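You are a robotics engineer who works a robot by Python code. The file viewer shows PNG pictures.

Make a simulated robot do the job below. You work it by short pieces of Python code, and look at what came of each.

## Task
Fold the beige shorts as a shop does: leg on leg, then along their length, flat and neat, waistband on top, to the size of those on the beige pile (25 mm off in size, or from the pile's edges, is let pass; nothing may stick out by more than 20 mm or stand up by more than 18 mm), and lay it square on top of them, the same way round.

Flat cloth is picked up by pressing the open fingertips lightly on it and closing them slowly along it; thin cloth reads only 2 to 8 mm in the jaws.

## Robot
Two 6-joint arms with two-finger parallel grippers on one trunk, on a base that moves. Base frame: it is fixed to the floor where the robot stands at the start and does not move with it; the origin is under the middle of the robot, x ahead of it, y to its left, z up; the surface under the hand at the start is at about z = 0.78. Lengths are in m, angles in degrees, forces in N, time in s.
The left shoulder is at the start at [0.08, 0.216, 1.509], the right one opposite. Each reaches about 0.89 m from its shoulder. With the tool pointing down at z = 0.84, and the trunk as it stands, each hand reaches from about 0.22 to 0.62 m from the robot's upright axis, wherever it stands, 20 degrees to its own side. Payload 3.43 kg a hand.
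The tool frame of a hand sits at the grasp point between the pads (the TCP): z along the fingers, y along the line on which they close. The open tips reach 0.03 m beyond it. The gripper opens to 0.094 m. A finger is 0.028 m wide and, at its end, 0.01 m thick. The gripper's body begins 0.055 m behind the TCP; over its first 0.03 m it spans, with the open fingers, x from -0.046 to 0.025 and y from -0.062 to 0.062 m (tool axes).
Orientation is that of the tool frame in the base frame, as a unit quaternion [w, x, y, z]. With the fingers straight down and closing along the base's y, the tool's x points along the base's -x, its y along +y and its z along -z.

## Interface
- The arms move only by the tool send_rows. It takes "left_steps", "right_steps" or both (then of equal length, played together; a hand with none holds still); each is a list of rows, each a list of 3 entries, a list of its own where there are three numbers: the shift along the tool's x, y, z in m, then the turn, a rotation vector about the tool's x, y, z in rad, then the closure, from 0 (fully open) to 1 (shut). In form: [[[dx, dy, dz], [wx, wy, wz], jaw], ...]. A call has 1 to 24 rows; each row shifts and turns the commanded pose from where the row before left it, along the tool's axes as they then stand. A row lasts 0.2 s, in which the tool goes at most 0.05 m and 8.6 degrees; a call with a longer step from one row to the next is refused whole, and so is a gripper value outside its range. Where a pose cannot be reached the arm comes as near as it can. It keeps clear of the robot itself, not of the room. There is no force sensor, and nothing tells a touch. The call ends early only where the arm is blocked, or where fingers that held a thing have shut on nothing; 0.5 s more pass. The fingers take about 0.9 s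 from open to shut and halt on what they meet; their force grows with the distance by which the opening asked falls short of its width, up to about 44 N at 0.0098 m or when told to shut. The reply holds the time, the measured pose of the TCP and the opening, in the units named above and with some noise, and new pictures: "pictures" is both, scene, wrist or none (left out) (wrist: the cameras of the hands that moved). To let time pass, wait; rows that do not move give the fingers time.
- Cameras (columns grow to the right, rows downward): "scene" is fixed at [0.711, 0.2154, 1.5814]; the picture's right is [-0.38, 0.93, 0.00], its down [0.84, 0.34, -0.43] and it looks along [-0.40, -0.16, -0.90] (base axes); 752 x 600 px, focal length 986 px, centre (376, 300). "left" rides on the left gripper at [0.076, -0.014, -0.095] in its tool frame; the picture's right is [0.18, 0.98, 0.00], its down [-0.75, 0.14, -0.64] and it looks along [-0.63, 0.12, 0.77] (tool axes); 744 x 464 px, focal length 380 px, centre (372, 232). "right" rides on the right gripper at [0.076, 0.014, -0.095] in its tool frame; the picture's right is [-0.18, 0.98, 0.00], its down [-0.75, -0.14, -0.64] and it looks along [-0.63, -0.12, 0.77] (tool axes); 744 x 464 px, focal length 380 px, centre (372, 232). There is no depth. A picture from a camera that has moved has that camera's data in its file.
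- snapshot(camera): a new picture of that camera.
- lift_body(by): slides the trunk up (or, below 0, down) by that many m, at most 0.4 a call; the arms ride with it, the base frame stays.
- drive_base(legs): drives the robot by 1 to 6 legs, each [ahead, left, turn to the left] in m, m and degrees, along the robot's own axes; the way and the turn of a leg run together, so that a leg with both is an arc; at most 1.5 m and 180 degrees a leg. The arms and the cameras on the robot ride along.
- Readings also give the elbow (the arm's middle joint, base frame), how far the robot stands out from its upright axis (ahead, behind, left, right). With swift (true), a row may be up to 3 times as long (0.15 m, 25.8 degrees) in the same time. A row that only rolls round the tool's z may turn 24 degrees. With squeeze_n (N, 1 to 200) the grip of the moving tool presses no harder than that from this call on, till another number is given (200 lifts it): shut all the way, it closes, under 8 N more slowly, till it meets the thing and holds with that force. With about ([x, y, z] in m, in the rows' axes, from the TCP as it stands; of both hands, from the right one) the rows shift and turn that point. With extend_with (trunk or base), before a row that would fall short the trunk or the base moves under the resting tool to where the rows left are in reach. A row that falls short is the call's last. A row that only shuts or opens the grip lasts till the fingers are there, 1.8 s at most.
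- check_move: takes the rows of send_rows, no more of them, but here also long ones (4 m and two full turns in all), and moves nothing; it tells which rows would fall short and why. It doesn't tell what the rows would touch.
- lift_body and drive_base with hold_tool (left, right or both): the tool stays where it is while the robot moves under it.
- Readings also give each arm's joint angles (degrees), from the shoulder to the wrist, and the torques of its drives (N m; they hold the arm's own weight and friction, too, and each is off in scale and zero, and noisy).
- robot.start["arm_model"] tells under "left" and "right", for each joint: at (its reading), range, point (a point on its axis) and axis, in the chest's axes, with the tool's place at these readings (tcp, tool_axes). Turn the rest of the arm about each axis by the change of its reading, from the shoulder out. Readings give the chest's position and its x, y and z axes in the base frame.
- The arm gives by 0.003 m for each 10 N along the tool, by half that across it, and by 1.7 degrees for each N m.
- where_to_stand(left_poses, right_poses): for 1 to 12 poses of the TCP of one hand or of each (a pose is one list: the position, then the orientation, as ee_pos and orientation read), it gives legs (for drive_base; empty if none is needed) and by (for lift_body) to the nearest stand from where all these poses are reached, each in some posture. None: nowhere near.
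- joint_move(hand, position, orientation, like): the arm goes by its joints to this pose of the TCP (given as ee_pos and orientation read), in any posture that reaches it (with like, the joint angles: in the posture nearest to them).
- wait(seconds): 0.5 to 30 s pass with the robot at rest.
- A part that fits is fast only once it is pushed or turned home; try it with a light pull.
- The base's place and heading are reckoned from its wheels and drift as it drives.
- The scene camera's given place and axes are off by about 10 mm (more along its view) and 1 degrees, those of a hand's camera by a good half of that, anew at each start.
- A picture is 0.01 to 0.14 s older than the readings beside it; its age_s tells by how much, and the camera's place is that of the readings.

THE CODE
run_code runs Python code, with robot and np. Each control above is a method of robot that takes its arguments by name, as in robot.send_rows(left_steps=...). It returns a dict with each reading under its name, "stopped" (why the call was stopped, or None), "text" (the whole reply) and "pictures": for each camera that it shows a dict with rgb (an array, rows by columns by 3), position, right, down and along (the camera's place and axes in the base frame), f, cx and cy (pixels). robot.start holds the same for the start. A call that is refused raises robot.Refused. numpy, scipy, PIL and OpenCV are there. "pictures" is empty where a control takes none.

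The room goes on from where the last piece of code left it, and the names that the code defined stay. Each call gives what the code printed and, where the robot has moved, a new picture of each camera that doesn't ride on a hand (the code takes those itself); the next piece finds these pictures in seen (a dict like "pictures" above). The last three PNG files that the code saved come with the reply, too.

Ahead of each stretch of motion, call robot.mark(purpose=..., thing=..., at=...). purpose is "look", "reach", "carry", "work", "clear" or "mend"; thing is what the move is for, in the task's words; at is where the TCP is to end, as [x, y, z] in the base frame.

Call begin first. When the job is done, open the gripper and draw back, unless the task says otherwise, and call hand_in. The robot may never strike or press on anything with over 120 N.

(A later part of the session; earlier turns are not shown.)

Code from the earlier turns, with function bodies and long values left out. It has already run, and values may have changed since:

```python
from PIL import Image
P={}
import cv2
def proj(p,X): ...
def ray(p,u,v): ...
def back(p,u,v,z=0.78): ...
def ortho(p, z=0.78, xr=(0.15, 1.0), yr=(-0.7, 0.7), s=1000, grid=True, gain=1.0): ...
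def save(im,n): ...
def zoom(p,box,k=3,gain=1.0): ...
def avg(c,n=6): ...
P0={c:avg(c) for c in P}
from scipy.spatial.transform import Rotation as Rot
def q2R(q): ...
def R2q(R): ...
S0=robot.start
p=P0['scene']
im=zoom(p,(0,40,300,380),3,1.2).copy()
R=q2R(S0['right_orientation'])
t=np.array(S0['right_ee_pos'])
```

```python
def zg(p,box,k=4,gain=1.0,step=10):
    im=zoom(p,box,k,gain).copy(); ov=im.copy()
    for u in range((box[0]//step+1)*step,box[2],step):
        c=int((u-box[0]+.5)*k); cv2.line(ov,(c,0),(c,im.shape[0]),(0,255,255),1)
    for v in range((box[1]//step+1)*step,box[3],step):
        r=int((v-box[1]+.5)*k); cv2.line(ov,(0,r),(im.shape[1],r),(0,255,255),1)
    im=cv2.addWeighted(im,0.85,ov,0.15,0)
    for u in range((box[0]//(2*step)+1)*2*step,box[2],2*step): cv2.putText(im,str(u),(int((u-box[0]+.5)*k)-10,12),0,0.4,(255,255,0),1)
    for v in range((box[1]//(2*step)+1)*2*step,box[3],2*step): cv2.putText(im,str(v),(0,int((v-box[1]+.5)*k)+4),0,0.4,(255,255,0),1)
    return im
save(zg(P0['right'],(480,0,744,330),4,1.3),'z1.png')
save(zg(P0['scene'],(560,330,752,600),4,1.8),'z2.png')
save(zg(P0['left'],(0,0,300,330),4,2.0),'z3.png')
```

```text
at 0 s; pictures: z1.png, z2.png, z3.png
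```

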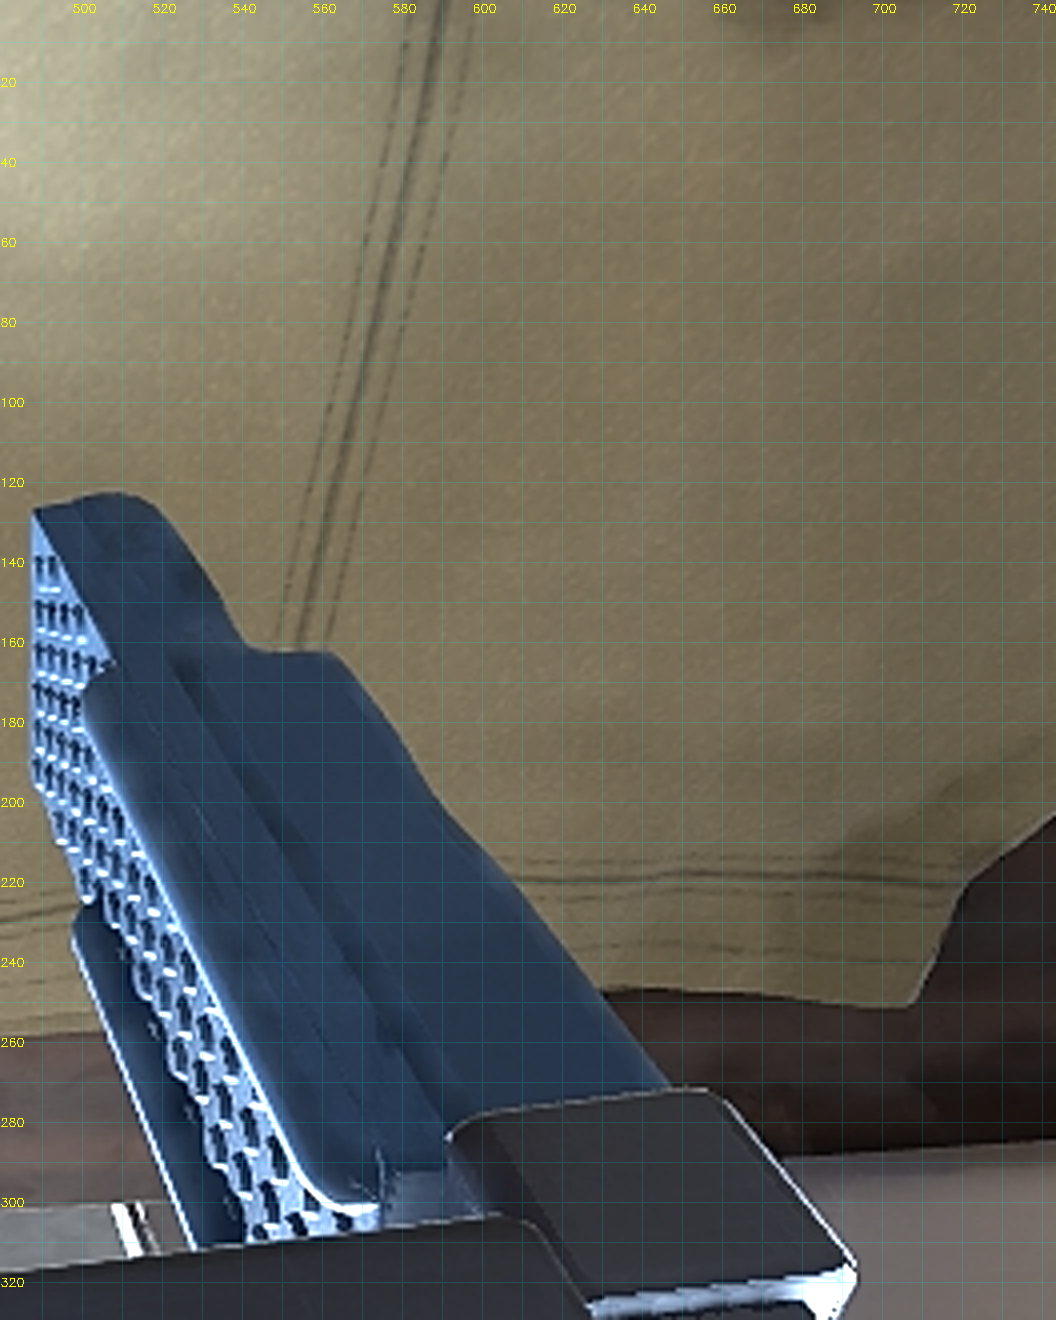

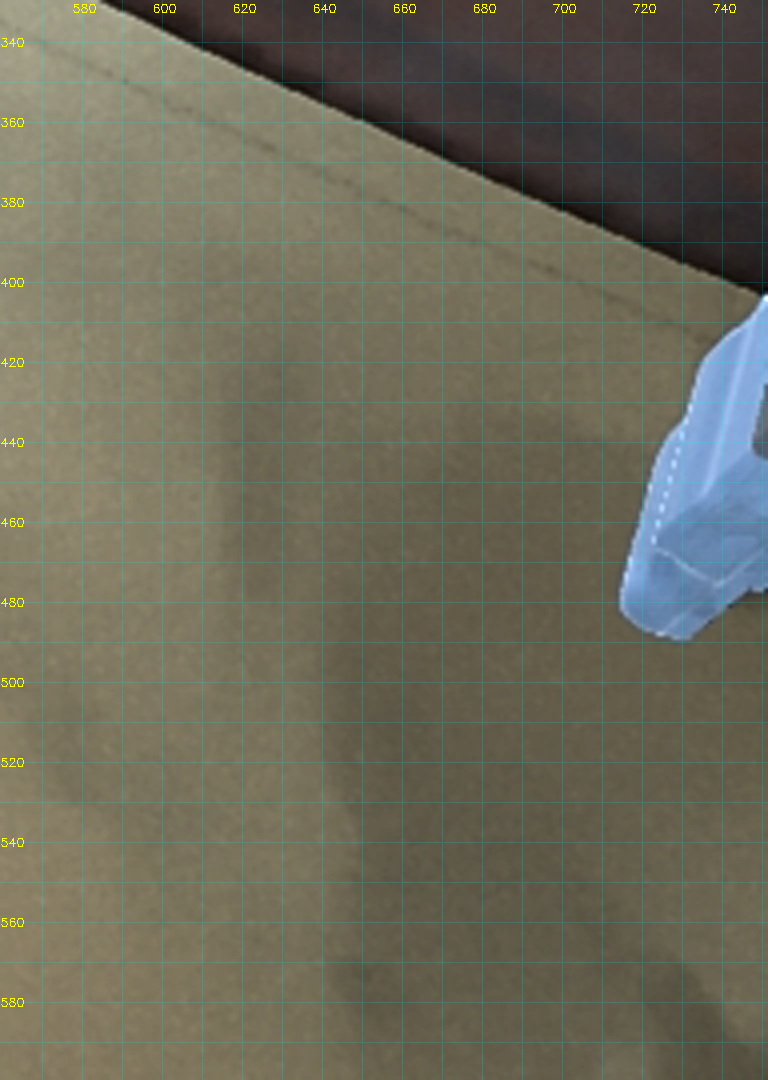

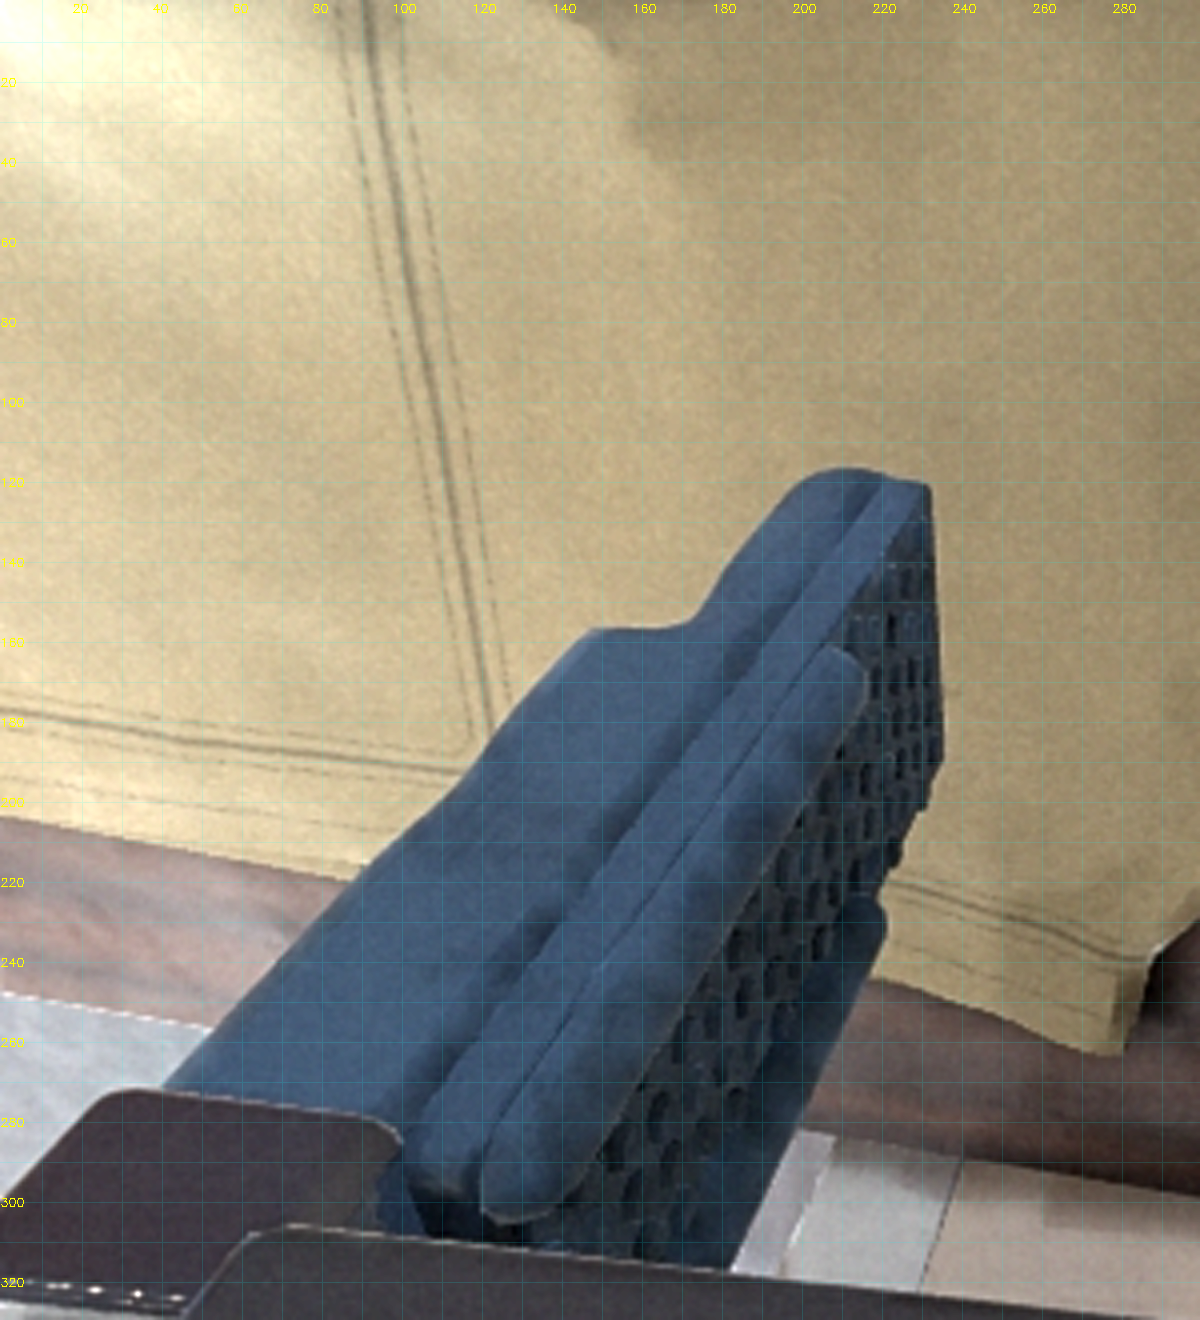

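```python
from scipy.optimize import least_squares
def corr(p,c):
    # c: 3 shift + 3 turn, in the camera's own axes (right, down, along)
    Rc=np.stack([p['right'],p['down'],p['along']],1); U,_,Vt=np.linalg.svd(Rc); Rc=U@Vt
    q=dict(p); q['position']=np.array(p['position'])+Rc@c[:3]; R2=Rc@Rot.from_rotvec(c[3:]).as_matrix()
    q['right'],q['down'],q['along']=R2[:,0],R2[:,1],R2[:,2]; return q
TP={h:(q2R(S0[h+'_orientation']),np.array(S0[h+'_ee_pos'])) for h in('left','right')}
tips={'left':{(1,-1):(231.8,120.8),(-1,-1):(235.5,188.8),(1,1):(505.8,167.5),(-1,1):(478.5,224.8)},
      'right':{(1,-1):(227.5,172.2),(-1,-1):(255.5,229.5),(1,1):(487.5,127.2),(-1,1):(487.5,195.5)}}
scr={'left':[(85,366),(232,380),(541,408),(652,417)],'right':[(82,407),(183,398),(457,370),(584,358)]}
def outline(p,seed,thr):
    g=cv2.GaussianBlur(p['rgb'][...,1].astype('f4'),(0,0),0.7); return g
def edge_u(p,v,u0,u1):
    g=cv2.GaussianBlur(p['rgb'][...,1].astype('f4'),(0,0),0.8)[v,u0:u1]; d=np.abs(np.diff(g)); i=int(np.argmax(d[1:-1]))+1
    return u0+i+.5+0.5*(d[i-1]-d[i+1])/(d[i-1]-2*d[i]+d[i+1])
def edge_v(p,u,v0,v1):
    g=cv2.GaussianBlur(p['rgb'][...,1].astype('f4'),(0,0),0.8)[v0:v1,u]; d=np.abs(np.diff(g)); i=int(np.argmax(d[1:-1]))+1
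    return v0+i+.5+0.5*(d[i-1]-d[i+1])/(d[i-1]-2*d[i]+d[i+1])
eS=[(edge_u(P0['scene'],v,int(np.interp(v,[380,450,520,595],[97,68,50,40]))-12,int(np.interp(v,[380,450,520,595],[97,68,50,40]))+12),v) for v in range(380,596,10)]
eR=[(edge_u(P0['right'],v,int(np.interp(v,[30,100,170,240],[224,255,300,363]))-10,int(np.interp(v,[30,100,170,240],[224,255,300,363]))+10),v) for v in range(30,240,8)]
farL=[(5,248),(50,255.5),(205,283),(298,298),(378,311)]
farR=[(47,331),(230,319),(505,300.5),(680,289),(742,284.5)]
seam={'left':[(91,2),(102,75),(122,178)],'right':[(590,2),(574,80),(554.5,160)],'scene':[(408,478),(377,535),(346,597)]}
def res(x,show=False):
    C={'left':x[0:6],'right':x[6:12],'scene':x[12:18]}; Q={c:corr(P0[c],C[c]) for c in C}
    zt,xw,yh,zz,sx,sa,sb,sz,th=x[18:27]; pts=x[27:].reshape(-1,3); r=[]
    for h in('left','right'):
        r+=list(C[h][:3]/0.003)+list(C[h][3:]/np.radians(0.4))
        R,t=TP[h]
        for (a,b),uv in tips[h].items(): r+=list((proj(Q[h],t+R@np.array([a*xw,b*yh,zz]))[0]-uv)/1.0)
        for y,uv in zip((-sa,-sb,sb,sa),scr[h]): r+=list((proj(Q[h],t+R@np.array([sx,y,sz]))[0]-uv)/1.5)
    r+=list(C['scene'][:3]/np.array([.008,.008,.014]))+list(C['scene'][3:]/np.radians(0.8))
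    r+=[(xw-.014)/.001,(yh-.047)/.001,(zz-.03)/.001,(sx-.025)/.001,(zt-.78)/.01,(th-.005)/.003]
    obs=[{'scene':(45.3,374.2),'right':(210.8,115.8)},{'scene':(58.2,387.8),'right':(228.3,110.8)},{'left':(278,262.5),'right':(707,250.5)},{'left':(285,239.5),'right':(720,220.5)}]
    for X,o in zip(pts,obs):
        for c,uv in o.items(): r+=list((proj(Q[c],X)[0]-uv)/1.5)
    R,t=TP['right']; r+=list((proj(Q['scene'],t+R@np.array([-.013,.056,.029]))[0]-(232,355))/3)
    R,t=TP['left']; r+=list((proj(Q['scene'],t+R@np.array([-.014,-.047,.03]))[0]-(731,489))/3)
    A=np.array([back(Q['left'],*uv,zt) for uv in farL]+[back(Q['right'],*uv,zt) for uv in farR]); k=np.polyfit(A[:,1],A[:,0],1); r+=list((np.polyval(k,A[:,1])-A[:,0])/.002)
    B=np.array([back(Q[c],*uv,zt+th) for c in seam for uv in seam[c]]); k2=np.polyfit(B[:,0],B[:,1],1); r+=list((np.polyval(k2,B[:,0])-B[:,1])/.002)
    a=np.array([back(Q['scene'],*uv,zt+th*.6) for uv in eS]); b=np.array([back(Q['right'],*uv,zt+th*.6) for uv in eR]); r+=list((np.interp(a[::3,0],b[:,0],b[:,1])-a[::3,1])/.0015)
    if show: print('far edge',k,'seam',k2)
    return np.array(r)
x0=np.r_[np.zeros(18),.78,.014,.047,.03,.025,.04,.02,-.062,.005,[.55,-.17,.81],[.55,-.16,.79],[.83,.31,.79],[.78,.31,.79]]
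s=least_squares(res,x0,x_scale=0.01); x=s.x; np.set_printoptions(precision=4,suppress=True,linewidth=160)
print(s.cost); print(x[:18].reshape(3,6)); print(x[18:27]); print(x[27:].reshape(-1,3)); print(res(x,True).round(1))
print('sd',np.sqrt(np.diag(np.linalg.inv(s.jac.T@s.jac)))[:27])
CAL={'left':x[0:6],'right':x[6:12],'scene':x[12:18]}; ZT=x[18]
Q0={c:corr(P0[c],CAL[c]) for c in CAL}
ims=[ortho(Q0[c],z=ZT+.004,gain=g,xr=(.15,.98),yr=(-.65,.6)) for c,g in(('left',1.5),('right',1.1),('scene',1.2))]
save(ims[1],'o_right.png');save(ims[2],'o_scene.png'); save(ims[0],'o_left.png')
```

```text
13.612439902412337
[[ 0.0012 -0.0011  0.0051 -0.0008 -0.0003  0.0046]
 [ 0.0039 -0.0015 -0.0009 -0.0011 -0.0008  0.0035]
 [-0.0097  0.0088 -0.0137 -0.0029 -0.0142 -0.0058]]
[ 0.7825  0.014   0.0482  0.0294  0.0247  0.0397  0.0218 -0.0651  0.0056]
[[ 0.5603 -0.1729  0.8051]
 [ 0.5638 -0.163   0.7905]
 [ 0.8171  0.3121  0.802 ]
 [ 0.7813  0.3188  0.7929]]
far edge [0.0838 0.8814] seam [-0.0835  0.1879]
[ 0.4 -0.4  1.7 -0.1 -0.   0.7 -0.  -0.5 -0.1  1.1 -0.2 -0.6 -0.7  1.2  0.1  0.   0.  -0.4  0.2 -0.4  0.2  0.4  1.3 -0.5 -0.3 -0.2 -0.1  0.5 -0.1  0.4 -0.
 -0.7  0.3  0.7 -0.3 -1.9  0.5  0.4 -0.2 -0.2 -0.3  0.4  0.3 -0.  -1.2  1.1 -1.  -0.2 -1.  -0.4 -0.   1.2 -0.6 -0.3  0.3  0.2 -0.  -0.   0.  -0.   0.1  0.
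 -0.1  0.   0.  -0.1  0.   0.1  0.1 -0.3  0.   0.3 -0.9  0.1  0.4  0.4  0.1  0.3 -1.1 -0.2  0.4  0.1 -0.1  0.1 -0.   0.4 -0.2  0.7 -0.1  0.4 -0.4 -0.  -0.4
  0.2 -0.2 -0.3 -0.2 -0.2  0.   0.1  0.3  0.3  0.2]
sd [0.0004 0.0008 0.0016 0.004  0.0028 0.002  0.0005 0.0008 0.0017 0.0043 0.0033 0.0021 0.0049 0.0046 0.0037 0.0071 0.0067 0.0062 0.0036 0.0002 0.0006 0.0009
 0.0007 0.0008 0.0005 0.0012 0.0029]
at 0 s; pictures: o_right.png, o_scene.png, o_left.png
```

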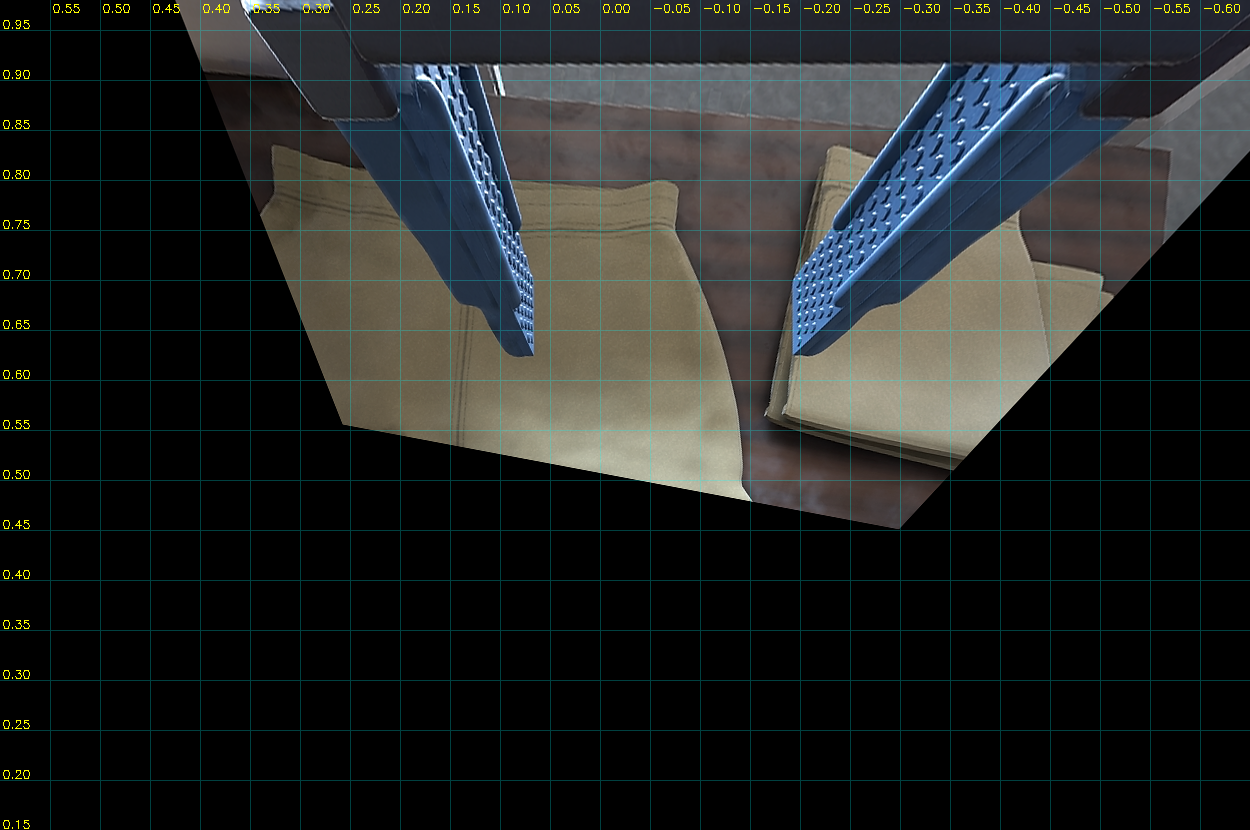

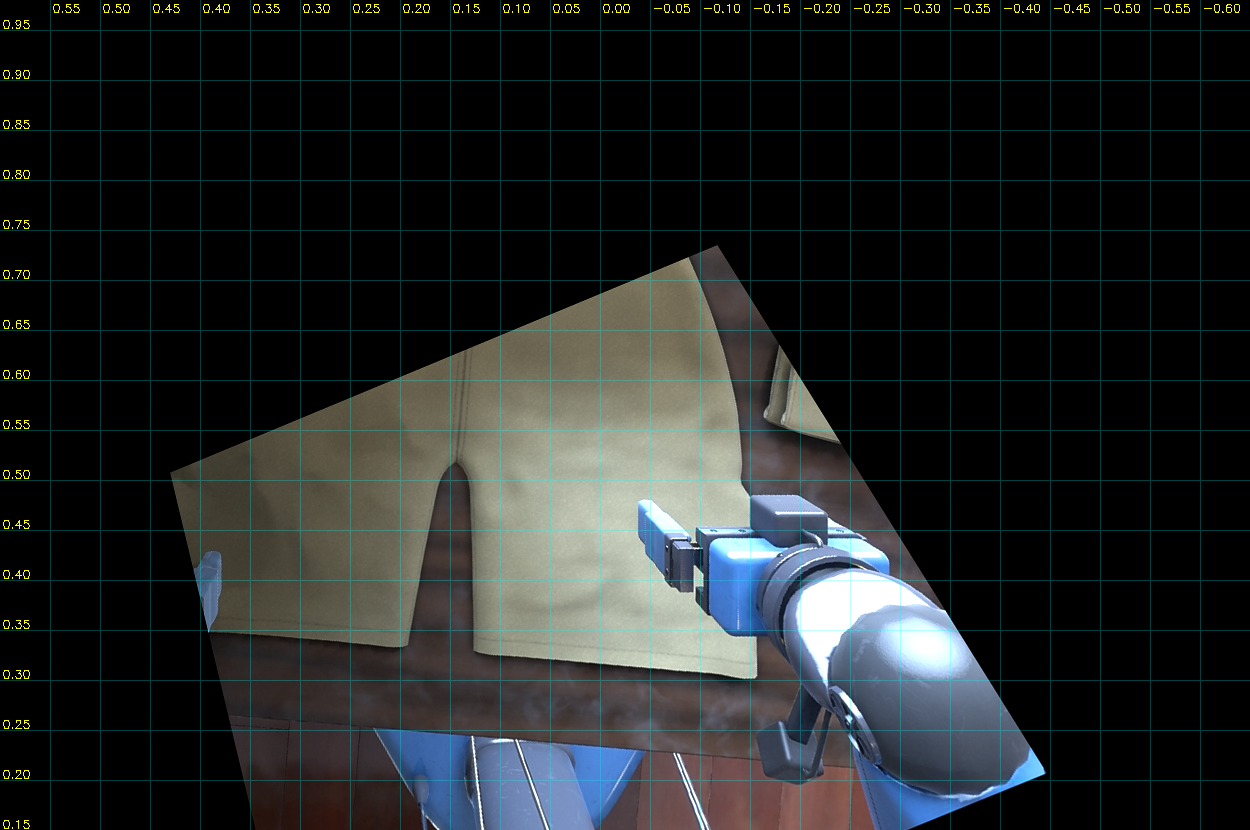

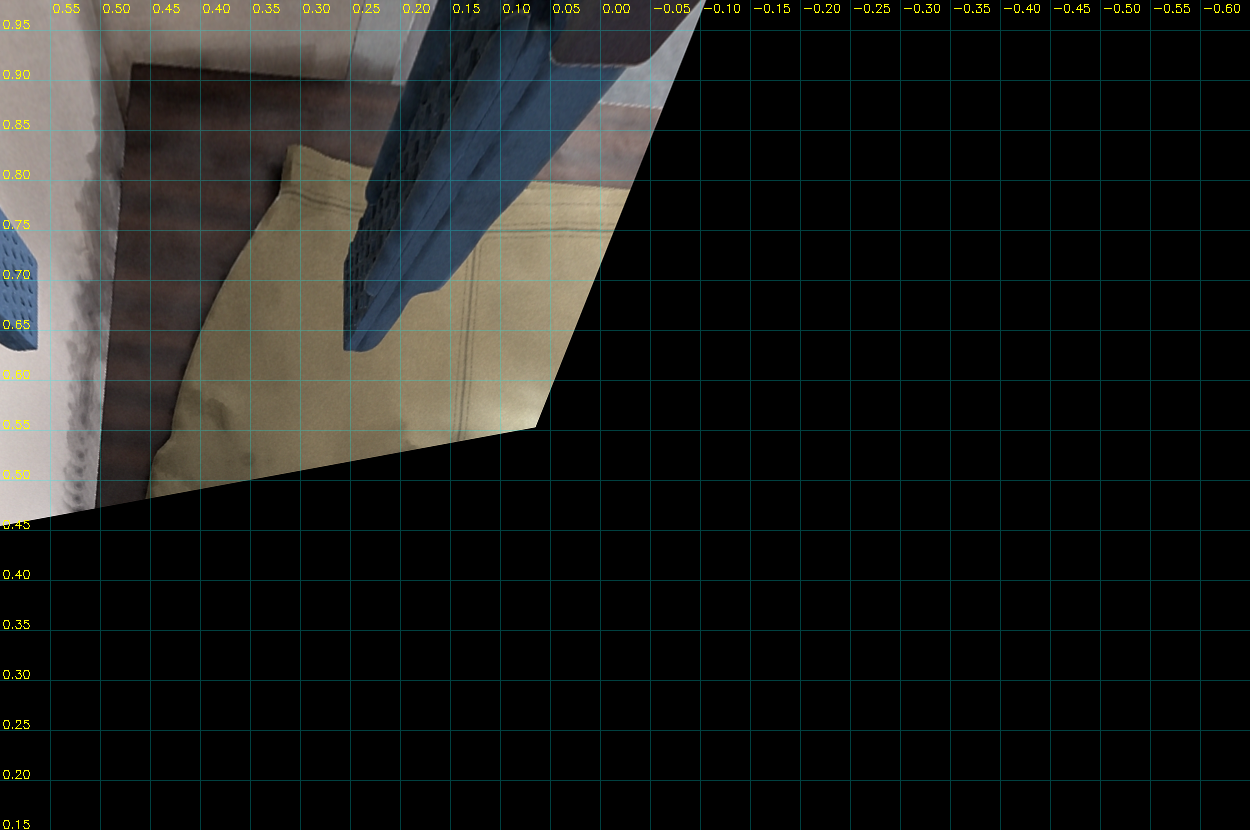

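```python
p=Q0['right']
for n,uv,z in [('near-left',(210.8,115.8),.806),('far-left',(267.5,305),.806),('fold at picture edge',(0,107),.806),('waist seam right',(113,292),.806),('hem corner',(21,266.5),.799),('hem at seam',(81,268),.799),('seam',(0,202),.806),('bottom far-left',(268.5,295),.793)]:
    print(n,back(p,*uv,z))
for n,uv in [('hem R out',(205,158)),('hem R in',(467,280)),('hem L in',(538,310)),('crotch',(409,475)),('hem L',(750,403)),('table',(160,60)),('table',(750,313))]:
    print(n,back(Q0['scene'],*uv,ZT+(.003 if n!='table' else 0)))
for n,uv,z in [('waist R',(372,272),.80),('waist R seam',(367,246),.793)]: print(n,back(p,*uv,z))
for uv in [(458,0),(432,55),(412,70),(390,118),(355,170),(320,212),(290,237)]: print('left edge',back(Q0['left'],*uv,ZT+.003))
for uv in [(518,0),(450,147),(392,283),(378,311)]: print('table left',back(Q0['left'],*uv,ZT))
for uv in [(391,287),(393,335)]: print('room corner ray',ray(Q0['left'],*uv),Q0['left']['position'])

AM=S0['arm_model']
def fk(h,q,pts=False):
    m=AM[h]; T=np.eye(4); Ps=[]
    for i in range(7):
        pt=np.array(m['point'][i]); Ps.append((T@np.r_[pt,1])[:3])
        if i==2: continue
        a=np.array(m['axis'][i]); a/=np.linalg.norm(a); R=Rot.from_rotvec(a*np.radians(q[i]-m['at'][i])).as_matrix()
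        M=np.eye(4); M[:3,:3]=R; M[:3,3]=pt-R@pt; T=T@M
    t=(T@np.r_[m['tcp'],1])[:3]; R=T[:3,:3]@np.array(m['tool_axes']).T
    return (t,R,np.array(Ps)) if pts else (t,R)
def Rz(d): return Rot.from_euler('z',d,degrees=True).as_matrix()
def ik(h,pos,R,stand,q0=None):
    # stand: x,y,heading,chest z
    Rb=Rz(stand[2]); o=np.array([stand[0],stand[1],stand[3]]); pc=Rb.T@(np.array(pos)-o); Rc=Rb.T@R
    idx=[0,1,3,4,5,6]; rg=np.array(AM[h]['range'])[idx]
    q0=np.array(AM[h]['at'] if q0 is None else q0,float)
    def f(v):
        q=np.zeros(7); q[idx]=v; t,Rr=fk(h,q); return np.r_[(t-pc),0.2*Rot.from_matrix(Rc.T@Rr).as_rotvec()]
    s=least_squares(f,np.clip(q0[idx],rg[:,0]+.01,rg[:,1]-.01),bounds=(rg[:,0],rg[:,1]),x_scale=30,xtol=1e-6,ftol=1e-8,gtol=1e-10)
    q=np.zeros(7); q[idx]=s.x; t,Rr,Ps=fk(h,q,True)
    return q,np.linalg.norm(s.fun),(Rb@np.vstack([Ps[[1,3,5]],t]).T).T+o
R0=np.diag([-1.,1,-1])
def ori(yaw=0,pitch=0,roll=0,spin=0):
    # down tool; spin about own axis; pitch>0: fingers point ahead; roll>0: fingers point left; all in axes turned by yaw
    return Rz(yaw)@Rot.from_euler('x',roll,degrees=True).as_matrix()@Rot.from_euler('y',-pitch,degrees=True).as_matrix()@Rz(spin)@R0
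print(ori(0,30,0)[:,2],ori(0,0,30)[:,2])
print(ik('right',S0['right_ee_pos'],R0,(0,0,0,1.5084)))
```

```text
near-left [ 0.56   -0.1725  0.806 ]
far-left [ 0.8106 -0.2156  0.806 ]
fold at picture edge [ 0.5196 -0.3446  0.806 ]
waist seam right [ 0.7505 -0.3959  0.806 ]
hem corner [ 0.6951 -0.4842  0.799 ]
hem at seam [ 0.7107 -0.4155  0.799 ]
seam [ 0.6051 -0.4238  0.806 ]
bottom far-left [ 0.8061 -0.2154  0.793 ]
hem R out [ 0.3023 -0.1548  0.7855]
hem R in [0.3296 0.1262 0.7855]
hem L in [0.3335 0.1954 0.7855]
crotch [0.5179 0.1448 0.7855]
hem L [0.3477 0.3911 0.7855]
table [ 0.2114 -0.2532  0.7825]
table [0.2626 0.3717 0.7825]
waist R [ 0.7818 -0.0727  0.8   ]
waist R seam [ 0.7452 -0.0717  0.793 ]
left edge [0.4817 0.4556 0.7855]
left edge [0.5292 0.446  0.7855]
left edge [0.5459 0.4308 0.7855]
left edge [0.5973 0.4201 0.7855]
left edge [0.6662 0.3935 0.7855]
left edge [0.7344 0.3594 0.7855]
left edge [0.7833 0.3241 0.7855]
table left [0.4725 0.5081 0.7825]
table left [0.6196 0.4937 0.7825]
table left [0.8508 0.4781 0.7825]
table left [0.9199 0.4702 0.7825]
room corner ray [ 0.7338  0.1886 -0.6703] [0.4372 0.37   1.1685]
room corner ray [ 0.8278  0.211  -0.5888] [0.4372 0.37   1.1685]
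[ 0.5    0.    -0.866] [ 0.     0.5   -0.866]
(array([ -22.2848,   22.2592,    0.    ,   82.4303,    0.0006, -104.7112,   22.2849]), np.float64(1.026720332315899e-10), array([[ 0.0796, -0.2157,  1.5086],
       [ 0.2385, -0.1506,  1.1873],
       [ 0.5313, -0.0306,  1.2321],
       [ 0.5313, -0.0306,  1.0271]]))
at 0 s; pictures: none, as the robot has not moved
```

```python
p=Q0['scene']; o=p['position']
for n,uv in [('col L top',(421,2)),('col L bot',(414,150)),('col R top',(552,2)),('col R bot',(525,140)),('col bot front',(465,192)),('rod1',(318,2)),('rod1b',(313,122)),('rod2',(463,2)),('rod2b',(460,185)),('rod3',(558,2)),('rod3b',(502,203)),('rod4',(617,2)),('rod4b',(570,185))]:
    d=ray(p,*uv); print(n,round(np.degrees(np.arctan2(-d[1],-d[0])),2),'at y=0:',o+d*(-o[1]/d[1]))
for z in (.2,.3): print([back(p,*uv,z)[:2] for uv in [(340,135),(375,110),(415,92),(540,108),(570,150),(590,205),(600,245)]])
TH=-4.8; U=Rz(TH)[:,0]; V=Rz(TH)[:,1]; CR=np.array([0.518,0.1448,0]); OH=CR-0.187*U
def W(u,v,z=0): return OH+u*U+v*V+np.array([0,0,z])
def uvw(X): d=np.array(X)-OH; return np.array([d@U,d@V,X[2]])
for X in [(0.3023,-0.1548,0),(0.4817,0.4556,0),(0.5459,0.4308,0),(0.6662,0.3935,0),(0.7344,0.3594,0),(0.7833,0.3241,0),(0.8171,0.3121,0),(0.7818,-0.0727,0),(0.7452,-0.0717,0)]: print(uvw(X))
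print(robot.where_to_stand(left_poses=[list(W(.04,.295,.812))+R2q(ori(TH))],right_poses=[list(W(.43,.18,.81))+R2q(ori(TH,25))])['text'])
```

```text
col L top 19.6 at y=0: [0.133  0.     0.8927]
col L bot 19.65 at y=0: [ 0.1346 -0.      0.6559]
col R top 9.0 at y=0: [-0.6093  0.      0.1321]
col R bot 8.74 at y=0: [-0.6499  0.     -0.3801]
col bot front 13.88 at y=0: [-0.1288  0.      0.169 ]
rod1 28.12 at y=0: [ 0.3314 -0.      1.0959]
rod1b 29.66 at y=0: [0.3558 0.     0.9961]
rod2 16.14 at y=0: [-0.0039  0.      0.7524]
rod2b 14.52 at y=0: [-0.0899  0.      0.2489]
rod3 8.53 at y=0: [-0.6839  0.      0.0556]
rod3b 9.71 at y=0: [-0.5095  0.     -0.4547]
rod4 4.03 at y=0: [-2.2779  0.     -1.5776]
rod4b 3.25 at y=0: [-3.0011  0.     -4.0694]
[array([-0.1355, -0.2305]), array([-0.2054, -0.1955]), array([-0.2666, -0.146 ]), array([-0.3163,  0.0647]), array([-0.2538,  0.1385]), array([-0.1642,  0.2015]), array([-0.0994,  0.2384])]
[array([-0.0734, -0.1987]), array([-0.1383, -0.1662]), array([-0.1951, -0.1203]), array([-0.2412,  0.0752]), array([-0.1832,  0.1438]), array([-0.1001,  0.2022]), array([-0.0399,  0.2365])]
[-0.0029 -0.3166  0.    ]
[0.1248 0.3067 0.    ]
[0.1909 0.2873 0.    ]
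[0.3139 0.2602 0.    ]
[0.3847 0.232  0.    ]
[0.4364 0.2009 0.    ]
[0.4711 0.1917 0.    ]
[ 0.4681 -0.1947  0.    ]
[ 0.4315 -0.1967  0.    ]
legs: [[0.075, 0.225, 0.0], [0.0, 0.0, 30.0]]
by: -0.2
at 0 s; pictures: scene
```

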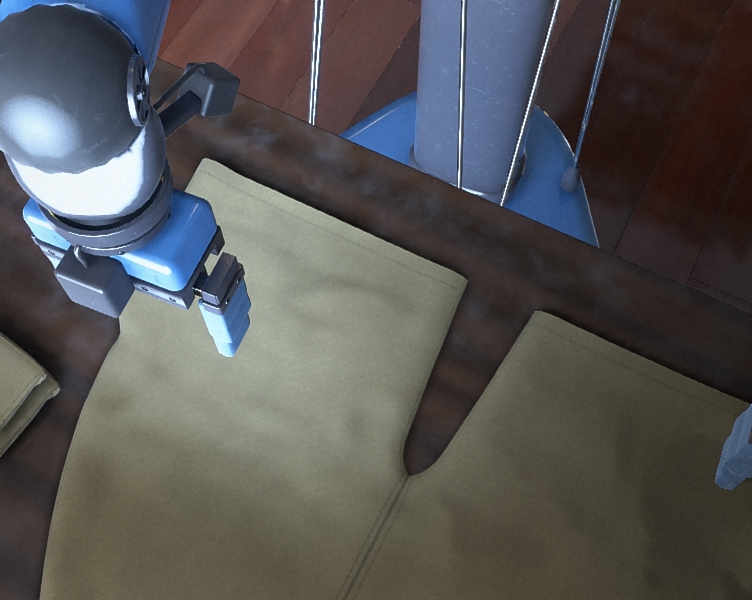

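```python
def segd(a,b,c,d):
    t=np.linspace(0,1,12)[:,None]; A=a+(b-a)*t; B=c+(d-c)*t
    return np.min(np.linalg.norm(A[:,None]-B[None],axis=2))
def caps(Ps,R):
    tcp=Ps[3]; cam=tcp+R@np.array([.087,0,-.108])
    return [(Ps[0],Ps[1],.06),(Ps[1],Ps[2],.05),(Ps[2],tcp-R[:,2]*.08,.055),(tcp+R@[0,-.04,-.07],tcp+R@[0,.04,-.07],.035),(tcp-R[:,2]*.06,tcp+R[:,2]*.02,.025),(cam,cam,.03)]
def evalpair(L,Rr,stand,ql=None,qr=None):
    ql,el,Pl=ik('left',L[0],L[1],stand,ql); qr,er,Pr=ik('right',Rr[0],Rr[1],stand,qr)
    d=min(segd(a[0],a[1],b[0],b[1])-a[2]-b[2] for a in caps(Pl,L[1]) for b in caps(Pr,Rr[1]))
    return ql,qr,el,er,d,Pl,Pr
def tip2tcp(tip,R): return (np.array(tip)-0.03*R[:,2],R)
def show(keys,stands):
    ql=qr=None
    for (L,Rr),st in zip(keys,stands):
        ql,qr,el,er,d,Pl,Pr=evalpair(L,Rr,st,ql,qr)
        print(f'eL {el:.3f} eR {er:.3f} gap {d:.3f}',ql[[0,1,3,4,5,6]].round(0),qr[[0,1,3,4,5,6]].round(0),'elb',Pl[1].round(2),Pr[1].round(2))
def keys1(v1,D):
    return [(tip2tcp(W(.045,.293,ZT),ori(TH)),tip2tcp(W(.43,.18,ZT),ori(TH,28))),
     (tip2tcp(W(.045,.23,ZT+.13),ori(TH,15)),tip2tcp(W(.43,.155,ZT+.075),ori(TH,28))),
     (tip2tcp(W(.045,v1+.02,ZT+.2),ori(TH,30,10)),tip2tcp(W(.43,v1,ZT+.11),ori(TH,28,10))),
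     (tip2tcp(W(.045,v1+.02-D,ZT+.2),ori(TH,30,10)),tip2tcp(W(.43,v1-D,ZT+.11),ori(TH,28,10))),
     (tip2tcp(W(.045,-.22,ZT+.12),ori(TH,15,20)),tip2tcp(W(.43,-.14,ZT+.07),ori(TH,25,25))),
     (tip2tcp(W(.045,-.27,ZT+.02),ori(TH,0,30)),tip2tcp(W(.43,-.155,ZT+.02),ori(TH,20,35)))]
for st,D,v1 in [((.06,.10,20,1.30),.24,.11),((.06,.07,25,1.28),.24,.11),((.06,.04,30,1.28),.24,.11),((.08,.10,15,1.30),.25,.12)]:
    st=np.array(st); sb=st.copy(); sb[:2]-=D*V[:2]; print(st,sb)
    show(keys1(v1,D),[st]*3+[sb]*3)
```

```text
[ 0.06  0.1  20.    1.3 ] [ 0.0399 -0.1392 20.      1.3   ]
eL 0.000 eR 0.000 gap 0.170 [  -1.    2.  109.   -0. -111.  -24.] [-20.  48.  31. -22. -61.  53.] elb [0.11 0.35 0.94] [0.43 0.12 1.09]
eL 0.016 eR 0.000 gap 0.153 [  -7.   -4.  137.    5. -115.  -14.] [-19.  40.  59. -19. -79.  44.] elb [0.07 0.33 0.94] [0.41 0.09 1.05]
eL 0.020 eR 0.000 gap 0.103 [ -40.   -4.  147.  -19. -115.   -0.] [-12.  32.  81.  -9. -84.  38.] elb [0.07 0.32 0.94] [0.4  0.04 1.01]
eL 0.020 eR 0.000 gap 0.103 [ -40.   -4.  147.  -19. -115.   -0.] [-12.  32.  81.  -9. -84.  38.] elb [0.05 0.09 0.94] [ 0.38 -0.2   1.01]
eL 0.030 eR 0.000 gap 0.017 [ -62.   -0.  127.  -30. -115.   18.] [ -6.  25.  82.   7. -73.  36.] elb [0.07 0.07 0.94] [ 0.36 -0.23  0.99]
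eL 0.032 eR 0.000 gap -0.068 [ -67.   11.   93.  -27. -115.   31.] [  1.  23.  74.  23. -64.  27.] elb [0.11 0.01 0.95] [ 0.36 -0.26  0.98]
[ 0.06  0.07 25.    1.28] [ 0.0399 -0.1692 25.      1.28  ]
eL 0.000 eR 0.000 gap 0.174 [  -2.    7.  106.    0. -113.  -27.] [-17.  46.  39. -22. -67.  53.] elb [0.12 0.33 0.93] [0.43 0.1  1.06]
eL 0.026 eR 0.000 gap 0.158 [  -8.    0.  135.    7. -115.  -18.] [-16.  41.  63. -20. -83.  45.] elb [0.08 0.31 0.92] [0.42 0.08 1.03]
eL 0.023 eR 0.000 gap 0.115 [ -36.   -0.  147.  -14. -115.   -6.] [-10.  32.  83. -10. -88.  40.] elb [0.08 0.29 0.92] [0.41 0.04 0.99]
eL 0.023 eR 0.000 gap 0.115 [ -36.   -0.  147.  -14. -115.   -6.] [-10.  32.  83. -10. -88.  40.] elb [0.06 0.05 0.92] [ 0.39 -0.2   0.99]
eL 0.032 eR 0.000 gap 0.027 [ -61.    1.  129.  -30. -115.   10.] [ -3.  25.  86.   5. -76.  39.] elb [0.05 0.04 0.92] [ 0.37 -0.24  0.97]
eL 0.036 eR 0.000 gap -0.053 [ -67.   10.   98.  -29. -115.   24.] [  3.  22.  79.  21. -67.  31.] elb [ 0.09 -0.01  0.93] [ 0.36 -0.27  0.96]
[ 0.06  0.04 30.    1.28] [ 0.0399 -0.1992 30.      1.28  ]
eL 0.000 eR 0.000 gap 0.177 [  -4.   12.  100.    0. -112.  -30.] [-14.  46.  38. -23. -67.  55.] elb [0.12 0.32 0.93] [0.44 0.09 1.06]
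eL 0.025 eR 0.000 gap 0.164 [  -8.    5.  130.    8. -115.  -22.] [-13.  41.  63. -20. -84.  46.] elb [0.08 0.29 0.92] [0.43 0.07 1.03]
eL 0.013 eR 0.000 gap 0.133 [ -32.    1.  147.   -8. -115.  -12.] [ -7.  32.  84. -11. -88.  42.] elb [0.07 0.27 0.92] [0.41 0.03 0.99]
eL 0.013 eR 0.000 gap 0.133 [ -32.    1.  147.   -8. -115.  -12.] [ -7.  32.  84. -11. -88.  42.] elb [0.05 0.03 0.92] [ 0.39 -0.21  0.99]
eL 0.025 eR 0.000 gap 0.038 [ -59.    2.  129.  -29. -115.    5.] [ -0.  24.  87.   4. -77.  41.] elb [0.04 0.   0.92] [ 0.38 -0.25  0.97]
eL 0.028 eR 0.000 gap -0.045 [ -67.   10.   98.  -30. -115.   19.] [  6.  21.  81.  19. -67.  33.] elb [ 0.08 -0.03  0.93] [ 0.37 -0.28  0.95]
[ 0.08  0.1  15.    1.3 ] [ 0.0591 -0.1491 15.      1.3   ]
eL 0.000 eR 0.000 gap 0.172 [   7.   -4.  115.   -0. -111.  -27.] [-27.  51.  26. -23. -59.  56.] elb [0.11 0.33 0.94] [0.44 0.11 1.1 ]
eL 0.016 eR 0.000 gap 0.158 [  -0.  -10.  144.    6. -115.  -16.] [-25.  41.  57. -20. -79.  45.] elb [0.07 0.32 0.94] [0.42 0.08 1.05]
eL 0.049 eR 0.000 gap 0.094 [ -38.   -7.  147.  -24. -115.    2.] [-19.  33.  78. -10. -83.  40.] elb [0.09 0.33 0.94] [0.4  0.04 1.02]
eL 0.049 eR 0.000 gap 0.094 [ -38.   -7.  147.  -24. -115.    2.] [-19.  33.  78. -10. -83.  40.] elb [0.07 0.08 0.94] [ 0.38 -0.21  1.02]
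eL 0.035 eR 0.000 gap 0.033 [ -60.   -7.  133.  -30. -115.   20.] [-13.  27.  80.   6. -72.  38.] elb [0.08 0.08 0.94] [ 0.36 -0.24  0.99]
eL 0.042 eR 0.000 gap -0.045 [ -64.    4.  101.  -26. -115.   33.] [ -7.  24.  72.  22. -63.  29.] elb [0.12 0.03 0.94] [ 0.36 -0.27  0.98]
at 0 s; pictures: none, as the robot has not moved
```

```python
def arc(st,phi,up):
    piv=W(up,0); Rr=Rz(phi); s=np.array(st,float); s[:2]=(Rr@(np.r_[s[:2],0]-piv)+piv)[:2]; s[2]+=phi
    return s,(lambda P:(Rr@(P[0]-piv)+piv,Rr@P[1]))
def plan(st,phi,up,vN=.13,vF=.085):
    st=np.array(st); sb,mv=arc(st,phi,up)
    k0=(tip2tcp(W(.045,.293,ZT),ori(TH)),tip2tcp(W(.43,.18,ZT),ori(TH,28)))
    k1=(tip2tcp(W(.045,.245,ZT+.13),ori(TH,20,12)),tip2tcp(W(.43,.145,ZT+.08),ori(TH,28,5)))
    k2=(tip2tcp(W(.05,vN,ZT+.235),ori(TH,42,10)),tip2tcp(W(.428,vF,ZT+.135),ori(TH,28,10)))
    k3=(mv(k2[0]),mv(k2[1]))
    k4=(tip2tcp(W(.045,-.23,ZT+.135),ori(TH,25,20)),tip2tcp(W(.43,-.135,ZT+.08),ori(TH,25,30)))
    k5=(tip2tcp(W(.045,-.27,ZT+.02),ori(TH,15,25)),tip2tcp(W(.43,-.155,ZT+.02),ori(TH,20,40)))
    print(st,sb,uvw(k3[0][0]+.03*k3[0][1][:,2]),uvw(k3[1][0]+.03*k3[1][1][:,2]))
    show([k0,k1,k2,k3,k4,k5],[st]*3+[sb]*3)
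plan((.06,.07,28,1.31),14,1.1)
plan((.05,.09,25,1.31),16,1.0)
plan((.05,.04,32,1.29),14,1.1)
plan((.05,.04,32,1.29),7,2.2,.13,.11)
```

```text
[ 0.06  0.07 28.    1.31] [ 0.1002 -0.2609 42.      1.31  ] [ 0.0497 -0.1279  1.0175] [ 0.4274 -0.0801  0.9175]
eL 0.000 eR 0.000 gap 0.174 [  -6.    8.  100.    0. -108.  -27.] [-14.  44.  37. -23. -63.  54.] elb [0.11 0.33 0.96] [0.44 0.11 1.08]
eL 0.000 eR 0.000 gap 0.176 [ -15.   -1.  133.   -5. -108.  -22.] [-11.  34.  70. -16. -80.  44.] elb [0.06 0.3  0.95] [0.41 0.06 1.03]
eL 0.027 eR 0.000 gap 0.129 [ -37.   -3.  147.  -12. -105.   -6.] [ -4.  27.  91.  -9. -90.  37.] elb [0.05 0.29 0.95] [0.4  0.02 1.01]
eL 0.027 eR 0.000 gap 0.129 [ -37.   -3.  147.  -12. -105.   -6.] [ -4.  27.  91.  -9. -90.  37.] elb [ 0.04 -0.05  0.95] [ 0.44 -0.22  1.01]
eL 0.000 eR 0.000 gap 0.088 [ -63.   -8.  138.  -26. -107.   -1.] [  4.  13.  99.   3. -73.  49.] elb [-0.   -0.04  0.95] [ 0.4  -0.3   0.97]
eL 0.000 eR 0.000 gap 0.038 [ -72.   -6.  114.  -29. -102.   14.] [ 12.   8.  91.  20. -60.  38.] elb [ 0.01 -0.05  0.95] [ 0.38 -0.32  0.96]
[ 0.05  0.09 25.    1.31] [ 0.0959 -0.2628 41.      1.31  ] [ 0.051  -0.1369  1.0175] [ 0.4267 -0.076   0.9175]
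eL 0.000 eR 0.000 gap 0.170 [  -6.    7.  101.    0. -108.  -24.] [-15.  47.  32. -23. -60.  53.] elb [0.11 0.34 0.95] [0.43 0.12 1.09]
eL 0.000 eR 0.000 gap 0.169 [ -16.   -2.  134.   -7. -109.  -19.] [-12.  35.  67. -15. -78.  42.] elb [0.05 0.32 0.95] [0.41 0.07 1.04]
eL 0.025 eR 0.000 gap 0.120 [ -41.   -2.  147.  -17. -106.   -3.] [ -5.  29.  88.  -8. -88.  36.] elb [0.05 0.31 0.95] [0.39 0.03 1.01]
eL 0.025 eR 0.000 gap 0.120 [ -41.   -2.  147.  -17. -106.   -3.] [ -5.  29.  88.  -8. -88.  36.] elb [ 0.04 -0.05  0.95] [ 0.44 -0.22  1.01]
eL 0.000 eR 0.000 gap 0.088 [ -62.   -8.  137.  -26. -107.   -1.] [  3.  14.  97.   3. -73.  49.] elb [-0.   -0.04  0.95] [ 0.4  -0.3   0.97]
eL 0.000 eR 0.000 gap 0.039 [ -71.   -6.  114.  -29. -102.   14.] [ 11.   9.  90.  20. -60.  38.] elb [ 0.01 -0.05  0.95] [ 0.38 -0.33  0.96]
[ 0.05  0.04 32.    1.29] [ 0.0978 -0.2925 46.      1.29  ] [ 0.0497 -0.1279  1.0175] [ 0.4274 -0.0801  0.9175]
eL 0.000 eR 0.000 gap 0.176 [  -7.   14.   95.    0. -109.  -30.] [-12.  47.  36. -23. -65.  55.] elb [0.12 0.32 0.95] [0.44 0.1  1.07]
eL 0.000 eR 0.000 gap 0.179 [ -15.    5.  129.   -3. -111.  -26.] [ -8.  36.  69. -16. -82.  45.] elb [0.07 0.29 0.93] [0.42 0.06 1.02]
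eL 0.015 eR 0.000 gap 0.146 [ -31.    3.  147.   -4. -109.  -12.] [ -2.  30.  90. -10. -92.  38.] elb [0.06 0.27 0.93] [0.41 0.02 1.  ]
eL 0.015 eR 0.000 gap 0.146 [ -31.    3.  147.   -4. -109.  -12.] [ -2.  30.  90. -10. -92.  38.] elb [ 0.05 -0.07  0.93] [ 0.45 -0.23  1.  ]
eL 0.000 eR 0.000 gap 0.100 [ -57.   -5.  139.  -22. -108.   -9.] [  6.  15. 100.   2. -76.  52.] elb [ 0.   -0.09  0.93] [ 0.41 -0.3   0.95]
eL 0.000 eR 0.000 gap 0.051 [ -68.   -6.  117.  -29. -102.    6.] [ 14.   9.  94.  18. -62.  42.] elb [-0.   -0.09  0.93] [ 0.39 -0.34  0.94]
[ 0.05  0.04 32.    1.29] [ 0.0607 -0.262  39.      1.29  ] [ 0.0502 -0.133   1.0175] [ 0.4278 -0.1068  0.9175]
eL 0.000 eR 0.000 gap 0.176 [  -7.   14.   95.    0. -109.  -30.] [-12.  47.  36. -23. -65.  55.] elb [0.12 0.32 0.95] [0.44 0.1  1.07]
eL 0.000 eR 0.000 gap 0.179 [ -15.    5.  129.   -3. -111.  -26.] [ -8.  36.  69. -16. -82.  45.] elb [0.07 0.29 0.93] [0.42 0.06 1.02]
eL 0.015 eR 0.000 gap 0.135 [ -31.    3.  147.   -4. -109.  -12.] [ -4.  32.  86. -11. -91.  41.] elb [0.06 0.27 0.93] [0.41 0.03 1.  ]
eL 0.015 eR 0.000 gap 0.135 [ -31.    3.  147.   -4. -109.  -12.] [ -4.  32.  86. -11. -91.  41.] elb [ 0.04 -0.04  0.93] [ 0.42 -0.23  1.  ]
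eL 0.000 eR 0.000 gap 0.076 [ -58.   -2.  135.  -26. -110.   -4.] [  4.  20.  91.   4. -74.  47.] elb [ 0.01 -0.05  0.93] [ 0.39 -0.29  0.96]
eL 0.000 eR 0.000 gap 0.028 [ -67.   -1.  113.  -29. -104.   11.] [ 11.  15.  85.  21. -62.  37.] elb [ 0.01 -0.06  0.93] [ 0.37 -0.32  0.95]
at 0 s; pictures: none, as the robot has not moved
```

```python
for X in [(0.85,0.1,0.82),(0.92,0.0,0.85),(1.0,-0.1,0.9),(0.85,-0.35,0.82)]:
    r=robot.where_to_stand(left_poses=[[X[0],X[1]+.15,X[2]]+R2q(ori(TH))],right_poses=[[X[0],X[1]-.15,X[2]]+R2q(ori(TH))]); print(X,r['text'].replace('\n',' '))
L=tip2tcp(W(.045,-.27,ZT+.02),ori(TH,15,25)); Rr=tip2tcp(W(.43,-.155,ZT+.02),ori(TH,20,40))
print(robot.where_to_stand(left_poses=[list(L[0])+R2q(L[1])],right_poses=[list(Rr[0])+R2q(Rr[1])])['text'])
import inspect
print([m for m in dir(robot) if not m.startswith('_')])
```

```text
(0.85, 0.1, 0.82) legs: None by: None
(0.92, 0.0, 0.85) legs: None by: None
(1.0, -0.1, 0.9) legs: None by: None
(0.85, -0.35, 0.82) legs: [[0.525, -0.75, 0.0], [0.0, 0.0, 15.0]] by: -0.2
legs: None
by: None
['Refused', 'start']
at 0 s; pictures: scene
```

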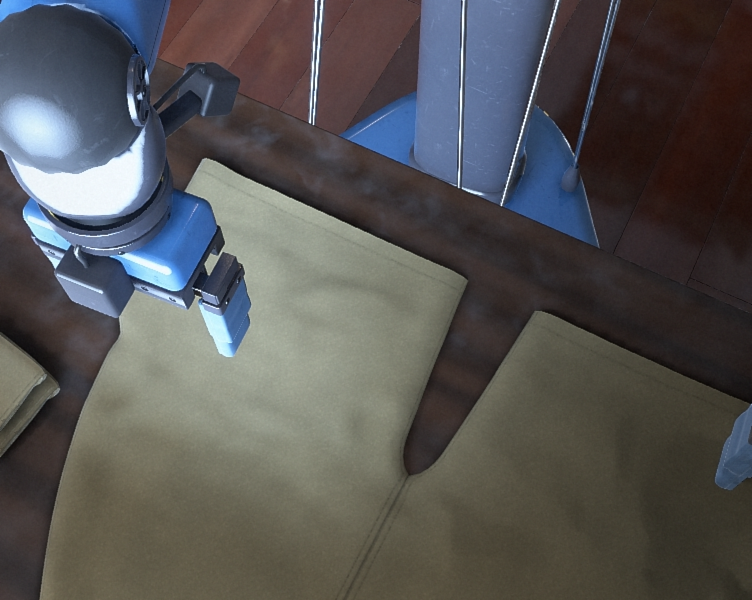

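```python
def wts(Ls,Rs):
    a={}
    if Ls: a['left_poses']=[[float(v) for v in L[0]]+R2q(L[1]) for L in Ls]
    if Rs: a['right_poses']=[[float(v) for v in L[0]]+R2q(L[1]) for L in Rs]
    return robot.where_to_stand(**a)['text'].replace('\n',' ')
for X in [(0.72,0,0.82),(0.76,0,0.82),(0.79,0,0.82),(0.82,0,0.82)]:
    print(X,wts([((X[0],X[1]+.2,X[2]),ori(TH))],[((X[0],X[1]-.2,X[2]),ori(TH))]))
for pl,rl,pr,rr in [(0,0,20,0),(15,0,25,20),(15,10,25,30),(0,-10,25,30),(15,15,20,40)]:
    L=tip2tcp(W(.045,-.27,ZT+.02),ori(TH,pl,rl)); Rr=tip2tcp(W(.43,-.155,ZT+.02),ori(TH,pr,rr))
    print((pl,rl,pr,rr),wts([L],[Rr]))
L=tip2tcp(W(.045,-.27,ZT+.02),ori(TH,15,25)); Rr=tip2tcp(W(.43,-.155,ZT+.02),ori(TH,20,40))
print(wts([L],[]),wts([],[Rr]))
print(wts([tip2tcp(W(.05,.13,ZT+.235),ori(TH,42,10))],[tip2tcp(W(.428,.085,ZT+.135),ori(TH,28,10))]))
```

```text
(0.72, 0, 0.82) legs: [[0.075, 0.0, 0.0]] by: -0.3
(0.76, 0, 0.82) legs: None by: None
(0.79, 0, 0.82) legs: None by: None
(0.82, 0, 0.82) legs: None by: None
(0, 0, 20, 0) legs: [[0.075, -0.075, 0.0]] by: -0.2
(15, 0, 25, 20) legs: [[0.075, -0.075, 0.0]] by: -0.2
(15, 10, 25, 30) legs: [[0.075, -0.15, 0.0]] by: -0.2
(0, -10, 25, 30) legs: [[0.075, -0.075, 0.0]] by: -0.2
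(15, 15, 20, 40) legs: [[0.075, -0.15, 0.0]] by: -0.2
legs: [[0.0, -0.15, 0.0]] by: -0.1 legs: [[0.075, 0.0, 0.0]] by: -0.4
legs: [[0.075, 0.075, 0.0], [0.0, 0.0, 30.0]] by: -0.1
at 0 s; pictures: scene
```

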